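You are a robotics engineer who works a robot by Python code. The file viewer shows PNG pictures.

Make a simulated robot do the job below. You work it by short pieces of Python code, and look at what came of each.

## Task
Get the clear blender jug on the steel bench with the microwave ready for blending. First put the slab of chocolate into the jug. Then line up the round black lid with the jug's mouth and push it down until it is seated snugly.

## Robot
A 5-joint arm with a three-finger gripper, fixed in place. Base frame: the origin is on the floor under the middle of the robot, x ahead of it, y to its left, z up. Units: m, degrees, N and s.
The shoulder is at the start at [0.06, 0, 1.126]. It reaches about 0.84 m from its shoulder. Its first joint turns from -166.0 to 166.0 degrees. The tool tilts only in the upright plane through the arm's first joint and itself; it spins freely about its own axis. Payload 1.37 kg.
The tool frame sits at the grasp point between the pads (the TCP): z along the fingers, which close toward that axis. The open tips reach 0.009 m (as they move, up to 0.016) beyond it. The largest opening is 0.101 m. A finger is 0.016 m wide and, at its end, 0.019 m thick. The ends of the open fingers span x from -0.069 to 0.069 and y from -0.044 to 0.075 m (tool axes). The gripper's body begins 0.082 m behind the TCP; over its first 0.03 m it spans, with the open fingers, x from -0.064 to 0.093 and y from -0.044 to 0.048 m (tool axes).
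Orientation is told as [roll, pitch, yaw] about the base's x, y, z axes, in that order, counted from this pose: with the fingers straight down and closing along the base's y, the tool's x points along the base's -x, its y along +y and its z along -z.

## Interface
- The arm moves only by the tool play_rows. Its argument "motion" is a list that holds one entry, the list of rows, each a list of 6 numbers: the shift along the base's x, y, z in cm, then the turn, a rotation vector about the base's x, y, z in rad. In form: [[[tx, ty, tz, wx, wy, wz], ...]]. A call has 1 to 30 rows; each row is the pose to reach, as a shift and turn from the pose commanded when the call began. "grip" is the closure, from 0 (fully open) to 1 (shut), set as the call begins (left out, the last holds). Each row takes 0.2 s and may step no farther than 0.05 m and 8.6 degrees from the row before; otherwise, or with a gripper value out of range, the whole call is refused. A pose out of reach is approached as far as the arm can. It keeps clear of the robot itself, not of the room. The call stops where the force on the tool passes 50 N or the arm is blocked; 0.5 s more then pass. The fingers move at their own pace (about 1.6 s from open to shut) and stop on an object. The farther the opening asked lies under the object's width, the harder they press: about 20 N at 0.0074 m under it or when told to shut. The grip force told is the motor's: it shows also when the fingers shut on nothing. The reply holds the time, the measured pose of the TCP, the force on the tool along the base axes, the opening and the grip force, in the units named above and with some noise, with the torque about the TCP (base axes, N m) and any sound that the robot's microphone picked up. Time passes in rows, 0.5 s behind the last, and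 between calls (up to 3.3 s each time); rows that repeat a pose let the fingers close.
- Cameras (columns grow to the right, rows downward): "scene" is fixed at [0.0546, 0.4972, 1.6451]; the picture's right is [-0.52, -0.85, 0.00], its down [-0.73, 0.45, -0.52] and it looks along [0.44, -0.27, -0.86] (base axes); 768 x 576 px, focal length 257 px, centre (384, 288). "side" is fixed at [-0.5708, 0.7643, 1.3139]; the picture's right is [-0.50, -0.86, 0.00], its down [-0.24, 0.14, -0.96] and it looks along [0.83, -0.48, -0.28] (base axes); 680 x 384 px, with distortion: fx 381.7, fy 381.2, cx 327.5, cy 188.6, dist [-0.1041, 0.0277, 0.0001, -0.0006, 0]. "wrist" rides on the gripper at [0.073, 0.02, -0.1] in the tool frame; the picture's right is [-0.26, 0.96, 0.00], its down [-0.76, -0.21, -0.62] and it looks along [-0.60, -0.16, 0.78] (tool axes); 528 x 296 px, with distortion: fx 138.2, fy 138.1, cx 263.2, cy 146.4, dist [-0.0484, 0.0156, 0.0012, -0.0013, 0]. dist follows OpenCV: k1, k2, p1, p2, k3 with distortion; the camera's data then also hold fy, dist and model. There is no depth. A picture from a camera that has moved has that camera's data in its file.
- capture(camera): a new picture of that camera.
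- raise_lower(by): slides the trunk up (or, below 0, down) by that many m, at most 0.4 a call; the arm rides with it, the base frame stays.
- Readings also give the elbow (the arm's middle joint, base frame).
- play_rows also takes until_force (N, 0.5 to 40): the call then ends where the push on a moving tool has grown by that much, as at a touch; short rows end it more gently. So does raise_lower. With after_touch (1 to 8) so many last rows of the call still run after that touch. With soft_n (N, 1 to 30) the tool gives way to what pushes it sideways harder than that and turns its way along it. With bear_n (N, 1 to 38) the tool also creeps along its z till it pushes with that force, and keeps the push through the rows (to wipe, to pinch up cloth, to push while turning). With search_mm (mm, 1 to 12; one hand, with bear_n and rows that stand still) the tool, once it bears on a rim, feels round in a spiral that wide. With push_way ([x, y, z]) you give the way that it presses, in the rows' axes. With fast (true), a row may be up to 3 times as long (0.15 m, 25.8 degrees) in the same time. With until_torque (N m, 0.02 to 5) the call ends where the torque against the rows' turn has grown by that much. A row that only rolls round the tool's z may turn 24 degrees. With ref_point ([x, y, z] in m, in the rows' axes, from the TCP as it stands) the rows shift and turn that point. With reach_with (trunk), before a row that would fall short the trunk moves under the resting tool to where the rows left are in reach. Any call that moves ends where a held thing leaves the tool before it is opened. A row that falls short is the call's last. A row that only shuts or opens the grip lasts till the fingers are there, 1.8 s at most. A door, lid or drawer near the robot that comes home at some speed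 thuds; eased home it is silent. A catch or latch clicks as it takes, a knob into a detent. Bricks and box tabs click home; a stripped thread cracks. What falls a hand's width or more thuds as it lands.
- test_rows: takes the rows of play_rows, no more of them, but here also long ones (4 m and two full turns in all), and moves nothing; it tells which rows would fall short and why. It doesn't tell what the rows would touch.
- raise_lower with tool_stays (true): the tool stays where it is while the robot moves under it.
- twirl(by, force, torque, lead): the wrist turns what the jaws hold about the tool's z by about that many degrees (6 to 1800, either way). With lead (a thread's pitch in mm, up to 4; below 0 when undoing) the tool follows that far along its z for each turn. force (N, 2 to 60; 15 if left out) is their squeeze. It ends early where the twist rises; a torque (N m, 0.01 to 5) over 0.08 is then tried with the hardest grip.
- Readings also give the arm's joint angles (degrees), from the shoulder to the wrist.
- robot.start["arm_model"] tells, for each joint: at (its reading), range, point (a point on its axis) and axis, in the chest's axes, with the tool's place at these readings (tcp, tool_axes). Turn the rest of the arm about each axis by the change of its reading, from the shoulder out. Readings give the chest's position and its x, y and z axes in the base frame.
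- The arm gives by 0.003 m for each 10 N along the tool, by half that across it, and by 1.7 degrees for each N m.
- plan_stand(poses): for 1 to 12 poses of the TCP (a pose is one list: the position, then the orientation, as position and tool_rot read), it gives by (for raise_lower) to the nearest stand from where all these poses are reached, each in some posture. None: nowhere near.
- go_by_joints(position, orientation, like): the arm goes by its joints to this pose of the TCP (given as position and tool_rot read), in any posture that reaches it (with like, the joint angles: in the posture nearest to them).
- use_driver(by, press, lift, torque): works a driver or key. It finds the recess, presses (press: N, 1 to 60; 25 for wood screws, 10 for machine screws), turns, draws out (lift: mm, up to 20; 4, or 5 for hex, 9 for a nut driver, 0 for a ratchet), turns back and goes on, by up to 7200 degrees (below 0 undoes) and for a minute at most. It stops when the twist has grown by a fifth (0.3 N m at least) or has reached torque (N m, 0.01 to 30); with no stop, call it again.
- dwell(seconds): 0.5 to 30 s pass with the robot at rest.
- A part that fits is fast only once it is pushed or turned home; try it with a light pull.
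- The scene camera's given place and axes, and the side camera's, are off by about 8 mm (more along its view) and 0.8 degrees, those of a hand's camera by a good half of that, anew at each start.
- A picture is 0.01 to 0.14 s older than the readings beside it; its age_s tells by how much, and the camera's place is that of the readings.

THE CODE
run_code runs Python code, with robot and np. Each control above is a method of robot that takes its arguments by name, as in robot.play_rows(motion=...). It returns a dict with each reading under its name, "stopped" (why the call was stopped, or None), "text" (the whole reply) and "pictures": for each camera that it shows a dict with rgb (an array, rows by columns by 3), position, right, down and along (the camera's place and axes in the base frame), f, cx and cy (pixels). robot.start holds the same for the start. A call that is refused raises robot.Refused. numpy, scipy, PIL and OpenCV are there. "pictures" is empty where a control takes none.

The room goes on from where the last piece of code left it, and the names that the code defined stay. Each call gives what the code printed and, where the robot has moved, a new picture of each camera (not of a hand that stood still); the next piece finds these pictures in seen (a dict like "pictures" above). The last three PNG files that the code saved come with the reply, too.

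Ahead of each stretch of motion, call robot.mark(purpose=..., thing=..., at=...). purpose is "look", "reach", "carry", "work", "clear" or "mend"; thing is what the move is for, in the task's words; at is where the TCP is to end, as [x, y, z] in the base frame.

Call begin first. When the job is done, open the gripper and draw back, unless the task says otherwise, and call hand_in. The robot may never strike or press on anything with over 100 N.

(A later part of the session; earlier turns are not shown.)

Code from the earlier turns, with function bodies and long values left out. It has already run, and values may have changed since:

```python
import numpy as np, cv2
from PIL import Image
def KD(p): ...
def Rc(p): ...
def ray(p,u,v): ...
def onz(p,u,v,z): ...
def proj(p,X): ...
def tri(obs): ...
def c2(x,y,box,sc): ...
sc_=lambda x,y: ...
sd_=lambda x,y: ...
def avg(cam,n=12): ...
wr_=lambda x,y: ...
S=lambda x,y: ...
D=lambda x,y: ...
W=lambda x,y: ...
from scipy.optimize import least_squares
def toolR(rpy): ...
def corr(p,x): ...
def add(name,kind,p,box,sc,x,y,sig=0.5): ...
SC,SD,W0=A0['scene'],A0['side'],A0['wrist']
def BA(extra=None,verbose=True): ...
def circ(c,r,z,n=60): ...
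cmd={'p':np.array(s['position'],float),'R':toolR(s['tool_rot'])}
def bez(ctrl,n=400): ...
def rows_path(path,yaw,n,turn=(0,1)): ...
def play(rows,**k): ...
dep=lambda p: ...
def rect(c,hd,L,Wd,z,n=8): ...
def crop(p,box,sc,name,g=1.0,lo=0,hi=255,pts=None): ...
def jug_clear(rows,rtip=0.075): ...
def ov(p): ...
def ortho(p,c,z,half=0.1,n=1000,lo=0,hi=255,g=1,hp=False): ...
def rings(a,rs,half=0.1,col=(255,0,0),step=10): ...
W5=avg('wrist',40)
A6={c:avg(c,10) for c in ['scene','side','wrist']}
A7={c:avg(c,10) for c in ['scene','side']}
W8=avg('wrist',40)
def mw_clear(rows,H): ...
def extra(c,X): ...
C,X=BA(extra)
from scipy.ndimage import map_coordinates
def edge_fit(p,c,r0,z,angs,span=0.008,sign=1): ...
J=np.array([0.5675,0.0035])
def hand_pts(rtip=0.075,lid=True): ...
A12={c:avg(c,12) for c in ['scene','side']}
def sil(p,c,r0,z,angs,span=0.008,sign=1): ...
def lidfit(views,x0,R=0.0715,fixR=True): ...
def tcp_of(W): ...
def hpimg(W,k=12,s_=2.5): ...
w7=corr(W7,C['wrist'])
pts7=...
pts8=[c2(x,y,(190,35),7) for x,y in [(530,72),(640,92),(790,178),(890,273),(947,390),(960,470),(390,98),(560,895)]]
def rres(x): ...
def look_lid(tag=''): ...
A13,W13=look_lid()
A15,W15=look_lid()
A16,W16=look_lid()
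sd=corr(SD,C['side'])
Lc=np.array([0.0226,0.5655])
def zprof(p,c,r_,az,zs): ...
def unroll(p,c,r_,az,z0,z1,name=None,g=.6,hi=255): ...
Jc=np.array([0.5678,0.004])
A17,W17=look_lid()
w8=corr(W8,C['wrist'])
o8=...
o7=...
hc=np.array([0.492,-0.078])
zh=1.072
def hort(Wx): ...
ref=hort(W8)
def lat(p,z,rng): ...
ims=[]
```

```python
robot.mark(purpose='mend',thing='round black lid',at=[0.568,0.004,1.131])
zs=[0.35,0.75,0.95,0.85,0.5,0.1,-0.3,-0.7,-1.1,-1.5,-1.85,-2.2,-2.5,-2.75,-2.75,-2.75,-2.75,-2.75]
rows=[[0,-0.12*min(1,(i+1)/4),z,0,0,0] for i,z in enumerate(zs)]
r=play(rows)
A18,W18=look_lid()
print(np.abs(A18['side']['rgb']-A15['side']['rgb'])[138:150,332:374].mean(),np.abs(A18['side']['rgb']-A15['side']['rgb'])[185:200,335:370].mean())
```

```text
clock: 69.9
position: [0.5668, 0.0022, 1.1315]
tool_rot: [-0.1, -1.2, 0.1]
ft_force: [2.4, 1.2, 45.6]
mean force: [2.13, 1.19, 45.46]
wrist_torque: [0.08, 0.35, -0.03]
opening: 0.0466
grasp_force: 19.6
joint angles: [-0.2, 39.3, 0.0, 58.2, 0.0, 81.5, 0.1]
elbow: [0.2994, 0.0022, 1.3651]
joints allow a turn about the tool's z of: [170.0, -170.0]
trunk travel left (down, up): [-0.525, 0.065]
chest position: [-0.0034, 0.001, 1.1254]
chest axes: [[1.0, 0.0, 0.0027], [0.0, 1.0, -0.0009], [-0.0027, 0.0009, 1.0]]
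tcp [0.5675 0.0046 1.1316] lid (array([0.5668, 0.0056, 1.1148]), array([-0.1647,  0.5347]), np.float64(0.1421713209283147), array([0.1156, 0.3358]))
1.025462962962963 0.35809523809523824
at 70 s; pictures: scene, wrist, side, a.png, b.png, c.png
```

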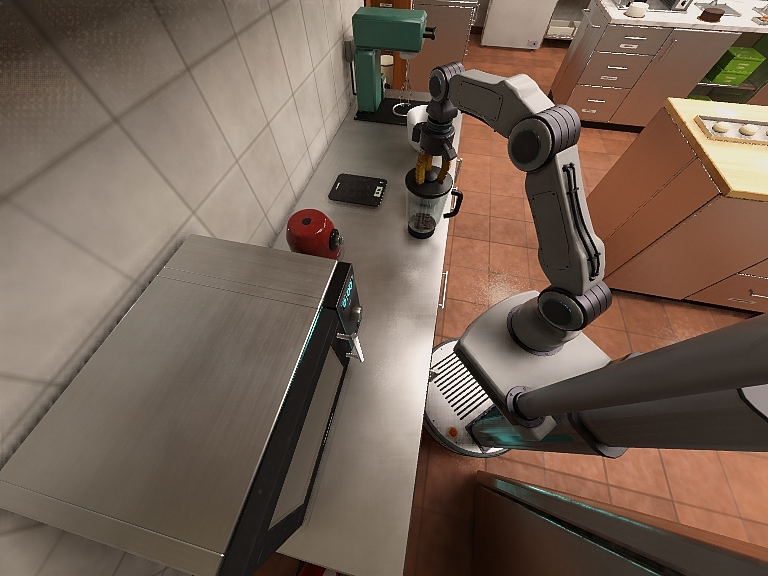

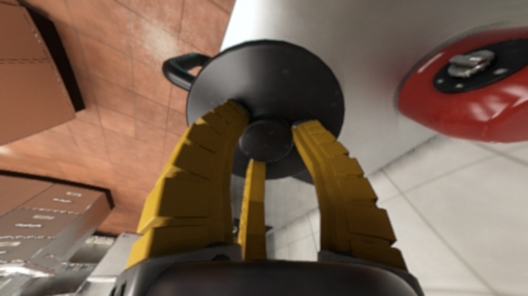

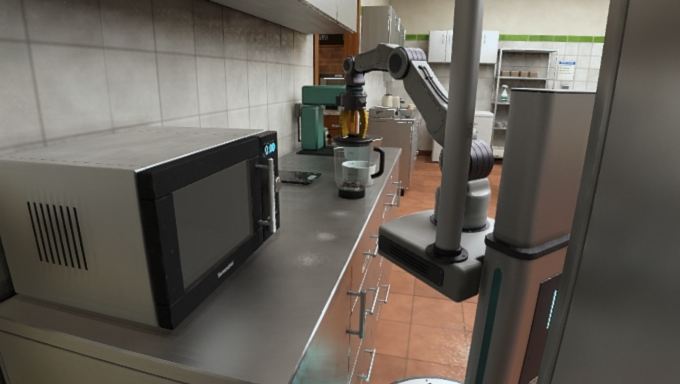

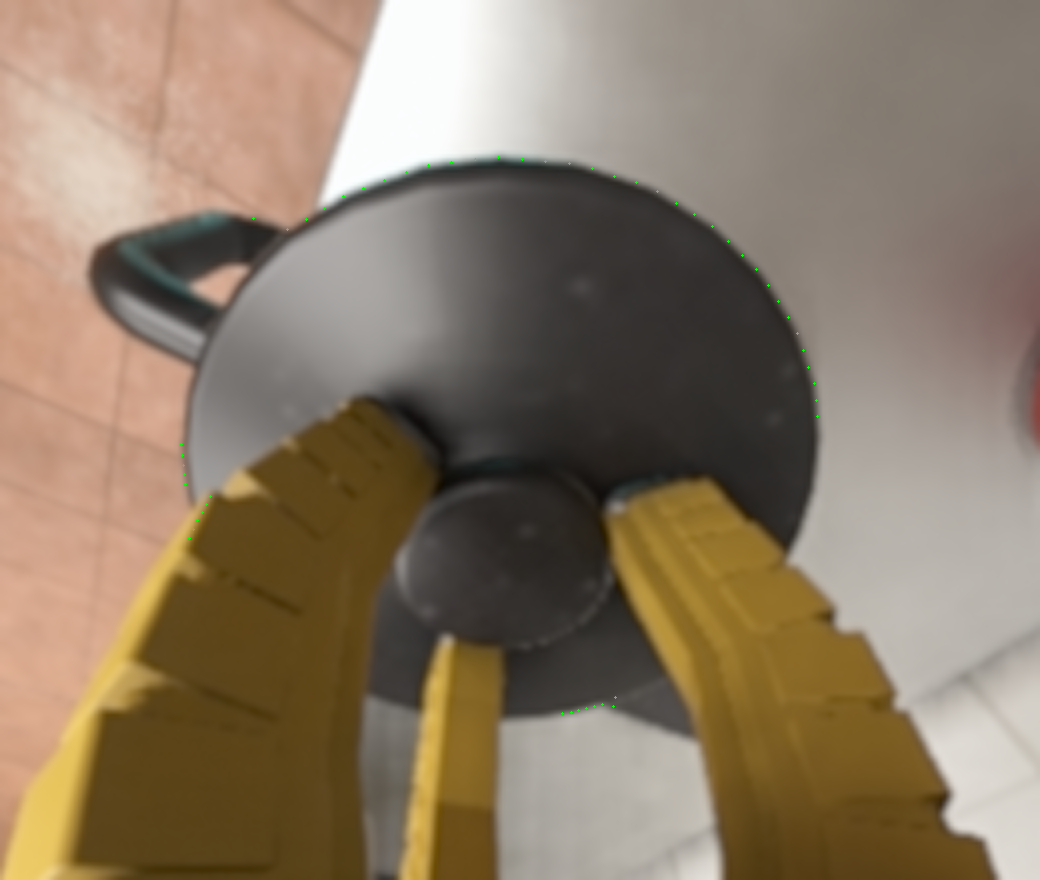

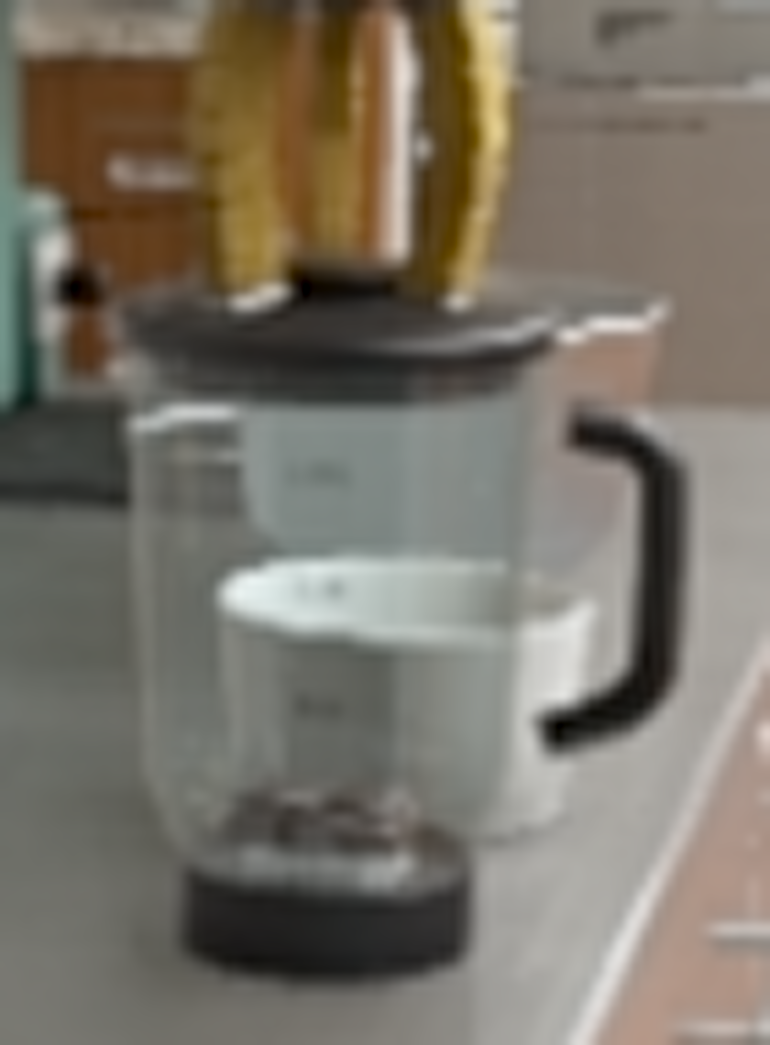

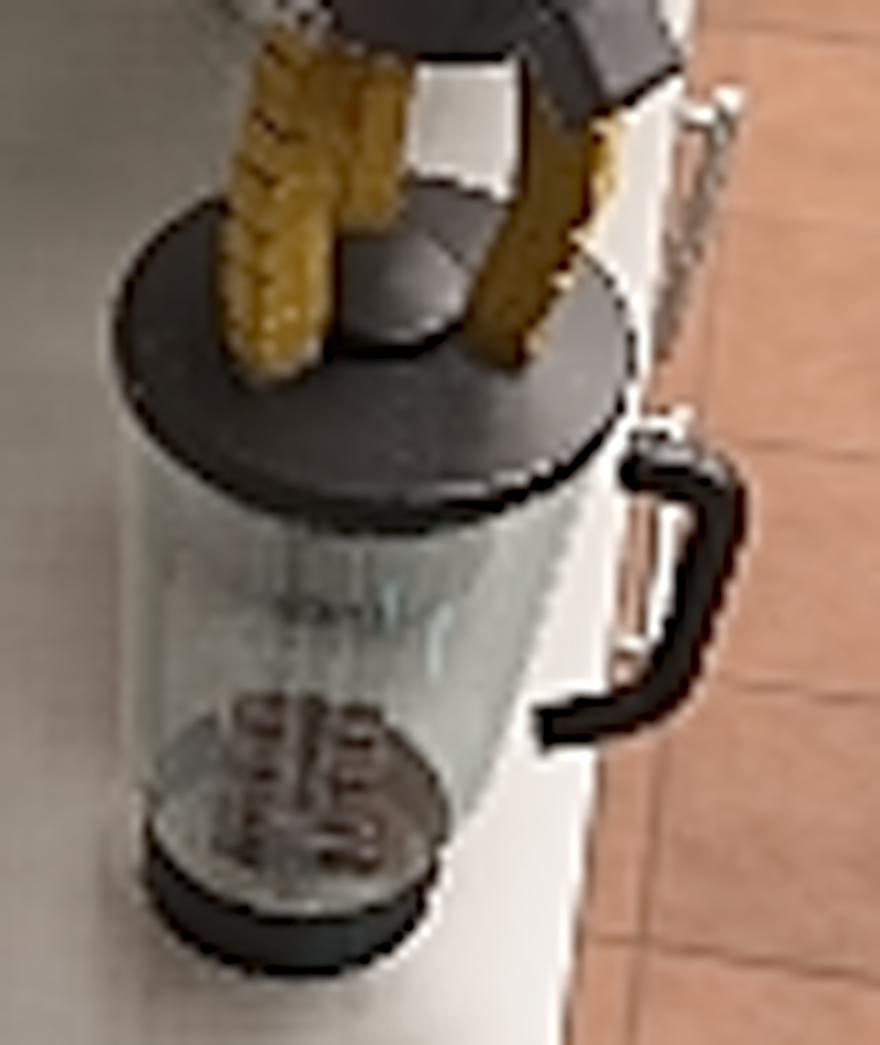

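```python
robot.mark(purpose='clear',thing='round black lid',at=[0.568,0.004,1.134])
r=play([[0,0,z,0,0,0] for z in (0.3,0.8,1.3,1.75,2.05,2.05)])
A19={c:avg(c,8) for c in ['side','scene']}
print(np.abs(A19['side']['rgb']-A18['side']['rgb'])[138:150,332:374].mean())
fz=r['ft_force'][2]
if 0.5<fz<10:
    dz=(fz/1.9+1.0)/10
    r=play([[0,0,z,0,0,0] for z in (0,0,0.3*dz,dz)],grip=0.3)
    A20,W20=look_lid()
    print(np.abs(A20['side']['rgb']-A18['side']['rgb'])[138:150,332:374].mean())
```

```text
clock: 71.2
position: [0.568, 0.0034, 1.134]
tool_rot: [-0.1, -0.4, 0.1]
ft_force: [-0.1, -0.9, 5.7]
wrist_torque: [-0.08, 0.01, 0.03]
opening: 0.0445
grasp_force: 21.1
joint angles: [-0.3, 39.3, 0.0, 57.5, 0.0, 82.8, 0.2]
elbow: [0.2994, 0.0022, 1.3651]
joints allow a turn about the tool's z of: [170.0, -170.0]
trunk travel left (down, up): [-0.525, 0.065]
chest position: [-0.0002, 0.0012, 1.1254]
chest axes: [[1.0, -0.0001, 0.0003], [0.0001, 1.0, -0.0005], [-0.0003, 0.0005, 1.0]]
1.1038855820105822
clock: 73.6
position: [0.5683, 0.0035, 1.1338]
tool_rot: [0.0, -0.4, 0.2]
ft_force: [-0.1, -0.1, 0.3]
wrist_torque: [-0.04, 0.02, -0.03]
opening: 0.069
grasp_force: 1.6
joint angles: [-0.3, 39.3, 0.0, 57.5, 0.0, 82.9, 0.1]
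elbow: [0.2994, 0.0022, 1.3651]
joints allow a turn about the tool's z of: [170.0, -170.0]
trunk travel left (down, up): [-0.525, 0.065]
chest position: [0.0005, 0.001, 1.1256]
chest axes: [[1.0, 0.0, -0.0003], [0.0, 1.0, -0.0007], [0.0003, 0.0007, 1.0]]
tcp [0.5701 0.0032 1.1332] lid (array([0.5691, 0.0044, 1.1156]), array([-0.0682,  1.0768]), np.float64(0.1533609032853366), array([0.1254, 0.3626]))
1.870304232804233
at 74 s; pictures: scene, wrist, side, a.png, b.png, c.png
```

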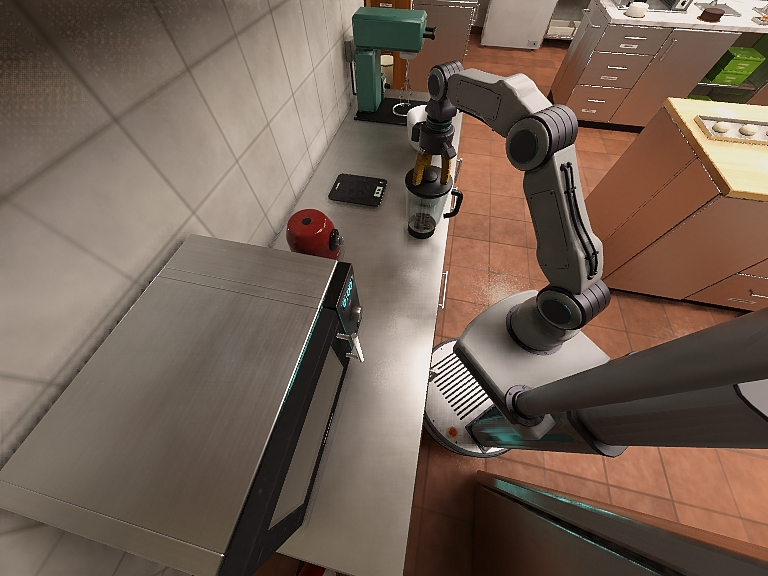

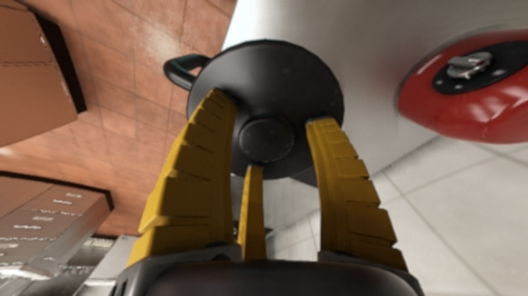

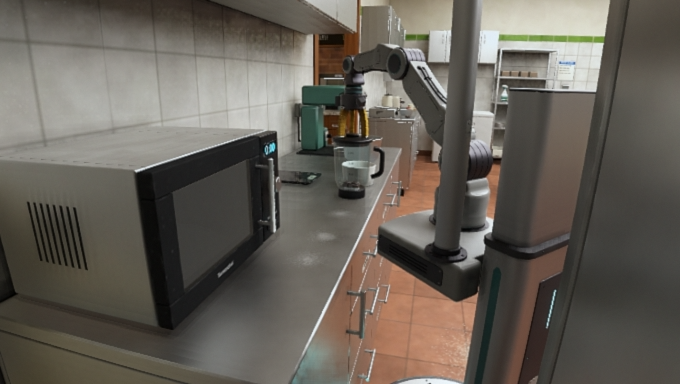

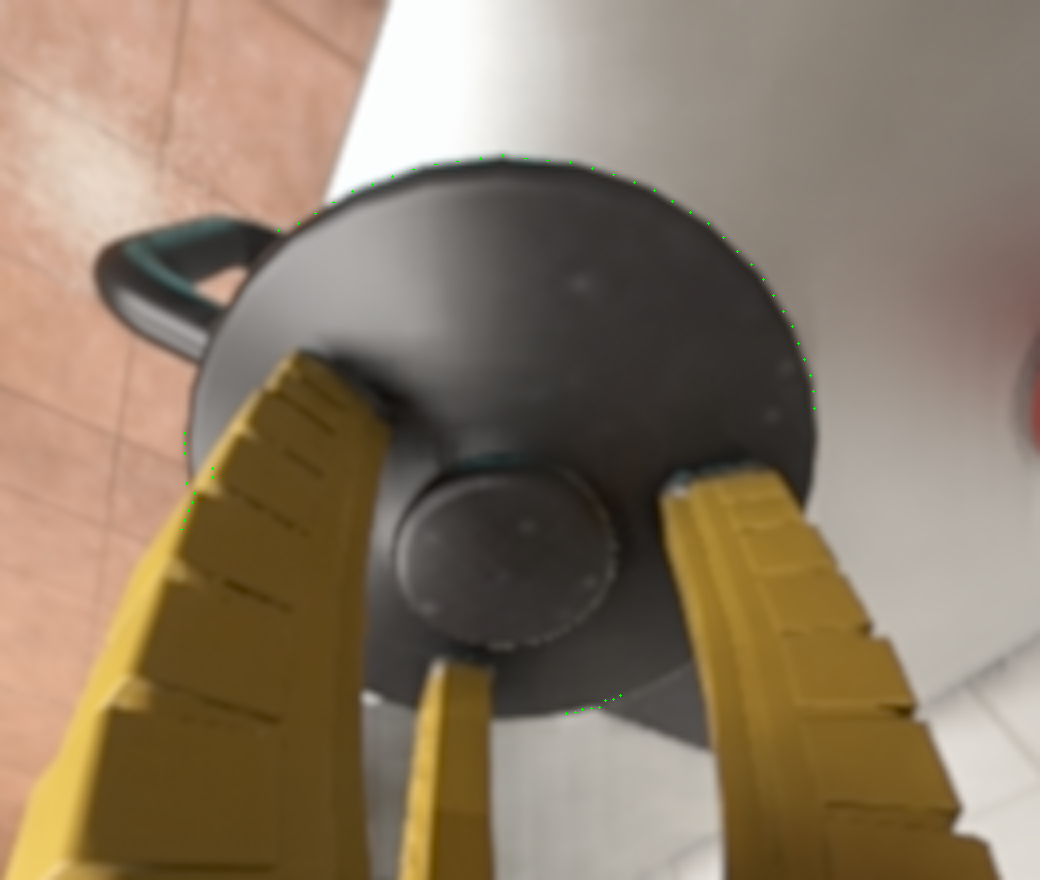

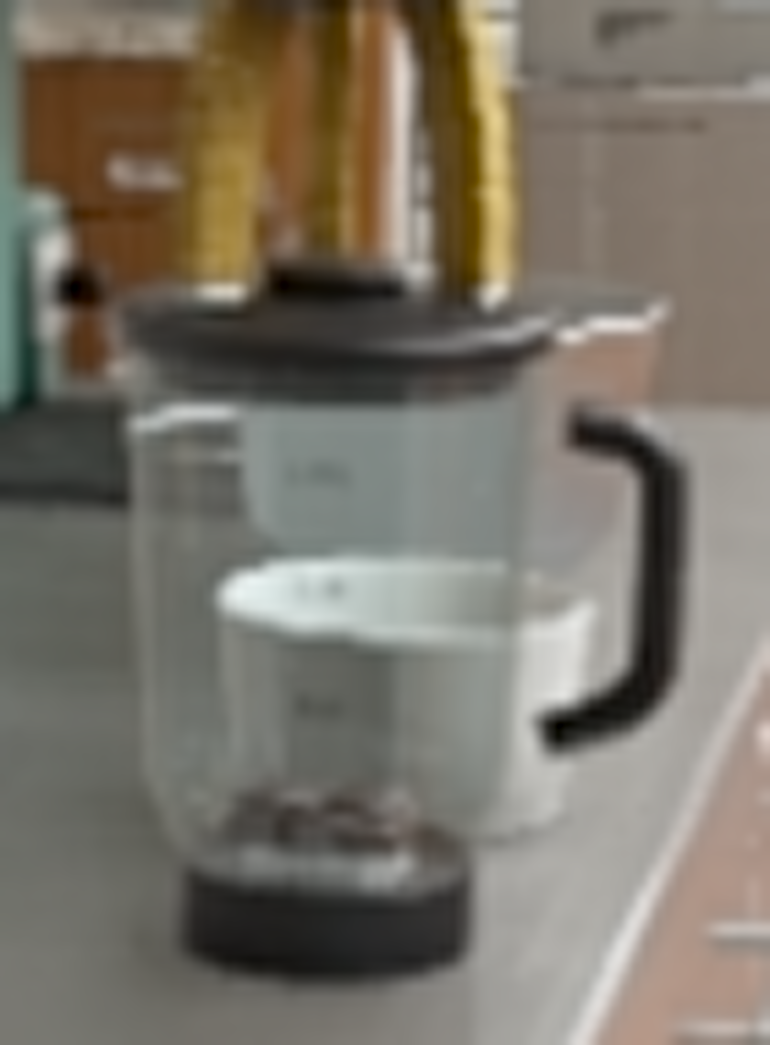

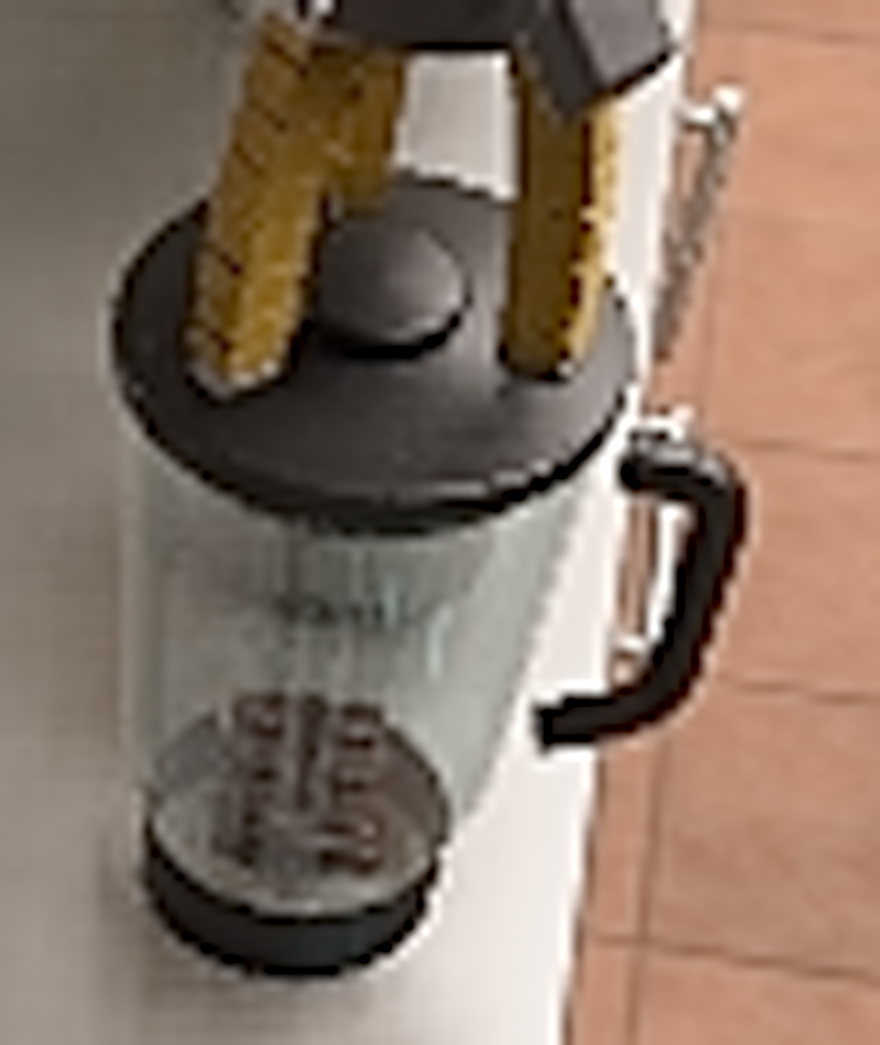

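```python
cmd['p']=np.array([0.5685,0.0035,1.1335]); cmd['R']=toolR([0,0,0])
tg=np.array([0.43,0.0,1.24])
rows=rows_path(bez([cmd['p'],[0.568,0.0035,1.20],[0.53,0.002,1.225],tg]),0.0,9)
t=robot.test_rows(motion=[rows])['text'];print(t); assert 'every row' in t
robot.mark(purpose='clear',thing='round black lid',at=tg.tolist())
r=play(rows,grip=0.0)
AF={c:avg(c,12) for c in ['side','scene','wrist']}
print('lid band vs pressed',np.abs(AF['side']['rgb']-A18['side']['rgb'])[141:150,332:374].mean(),'vs lifted',np.abs(AF['side']['rgb']-A17['side']['rgb'])[141:150,332:374].mean())
crop(AF['side'],(322,120,392,205),11,'a.png',g=0.7)
d=np.abs(AF['scene']['rgb']-SC['rgb']).mean(2)
Image.fromarray(np.hstack([AF['scene']['rgb'][:, 200:520],np.repeat(np.clip(d*4,0,255)[:,200:520,None],3,2)]).astype(np.uint8)).resize((1024,922)).save('b.png')
crop(AF['wrist'],(180,60,340,220),6,'c.png',g=0.7)
```

```text
every row is in reach
clock: 76.5
position: [0.4306, -0.0004, 1.2409]
tool_rot: [0.0, -0.4, 0.2]
ft_force: [0.0, -0.2, -1.0]
wrist_torque: [-0.01, -0.02, -0.04]
opening: 0.0986
grasp_force: 0.0
joint angles: [0.2, 12.2, 0.0, 79.7, 0.0, 87.8, -0.4]
elbow: [0.1672, 0.0001, 1.4497]
joints allow a turn about the tool's z of: [170.0, -170.0]
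trunk travel left (down, up): [-0.525, 0.065]
chest position: [0.0, 0.001, 1.1256]
chest axes: [[1.0, 0.0, 0.0002], [0.0, 1.0, -0.0007], [-0.0002, 0.0007, 1.0]]
lid band vs pressed 1.1443268665490887 vs lifted 9.203115814226924
at 76 s; pictures: scene, wrist, side, a.png, b.png, c.png
```

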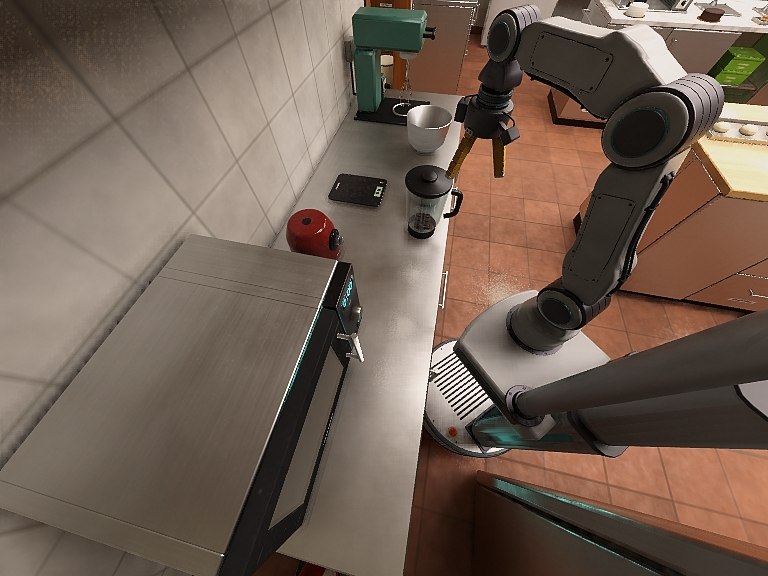

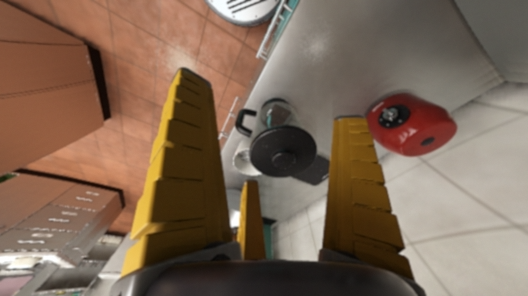

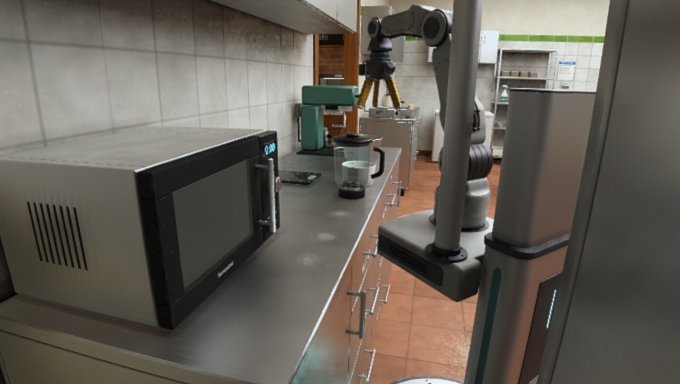

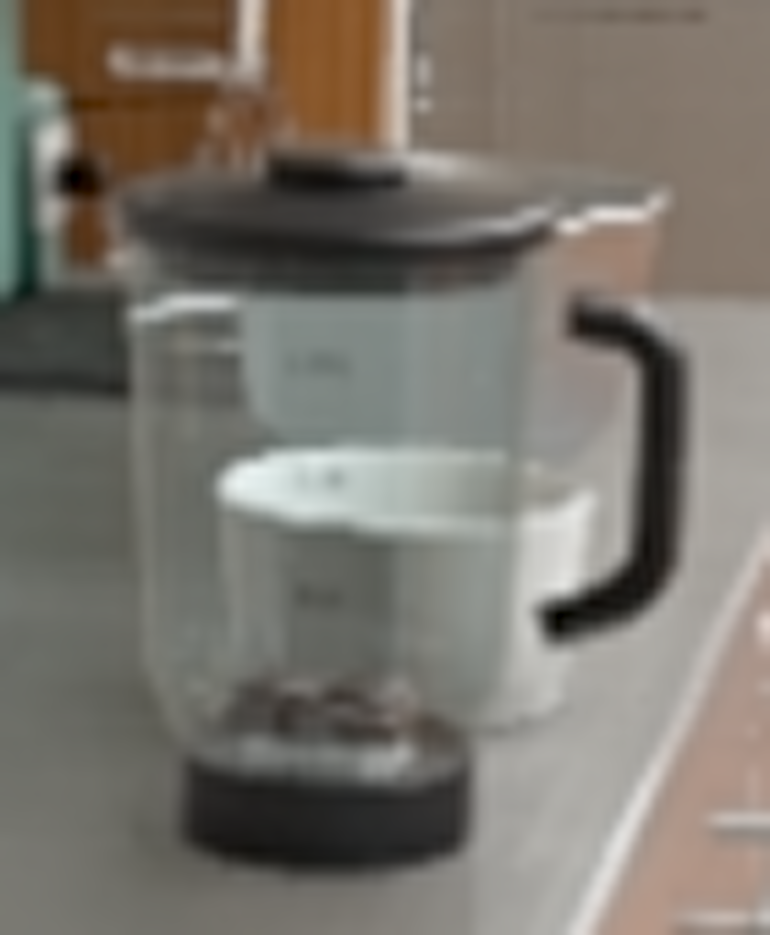

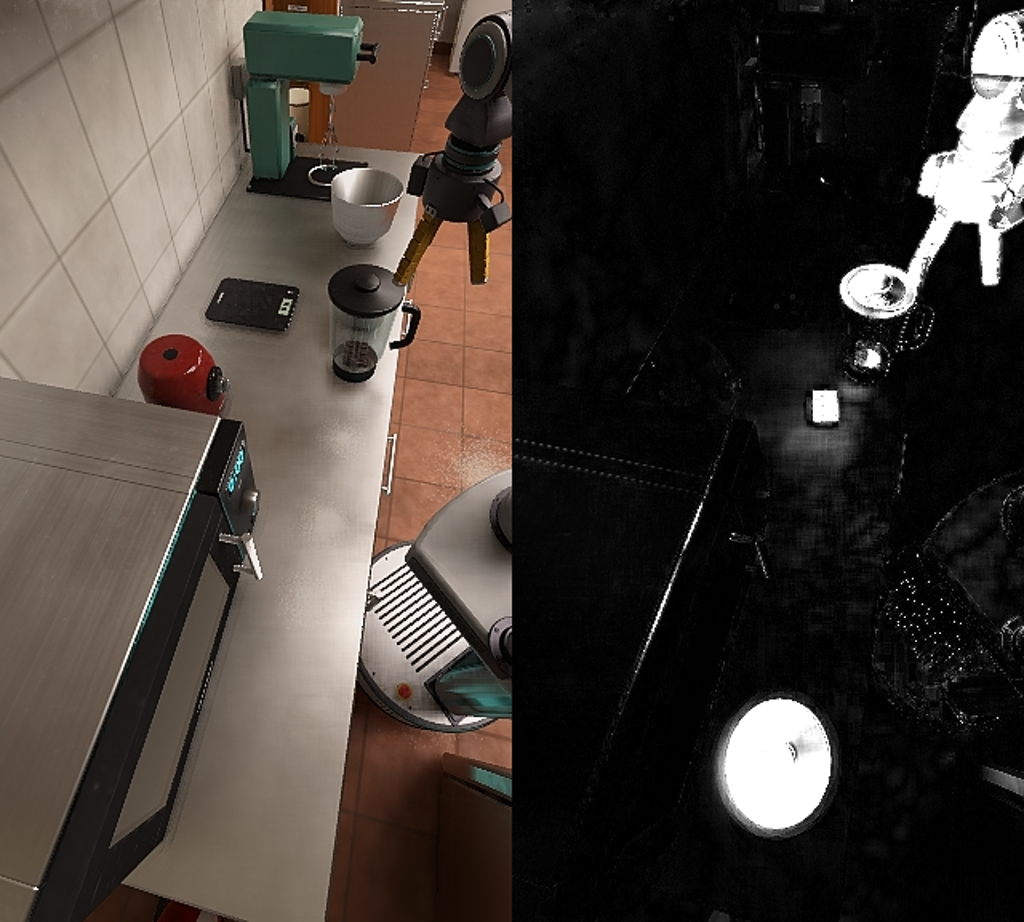

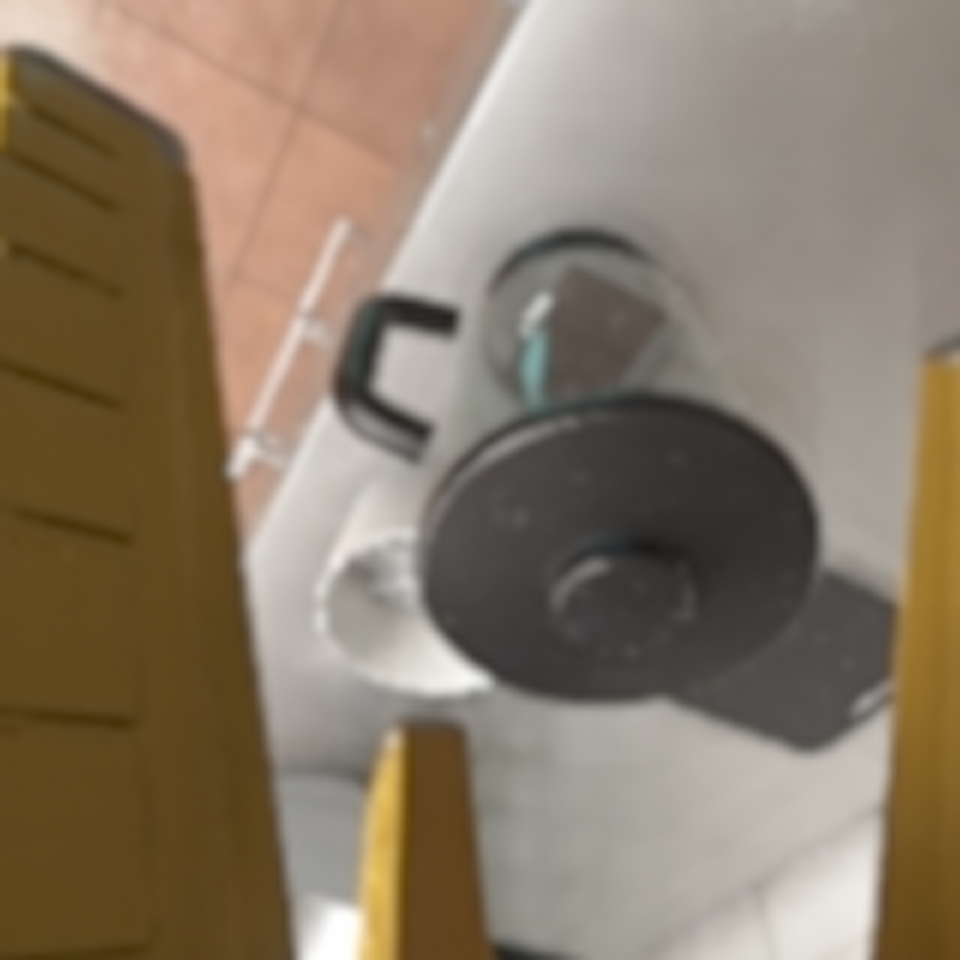

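Request:
hand_in()

```text
Handed in.
```

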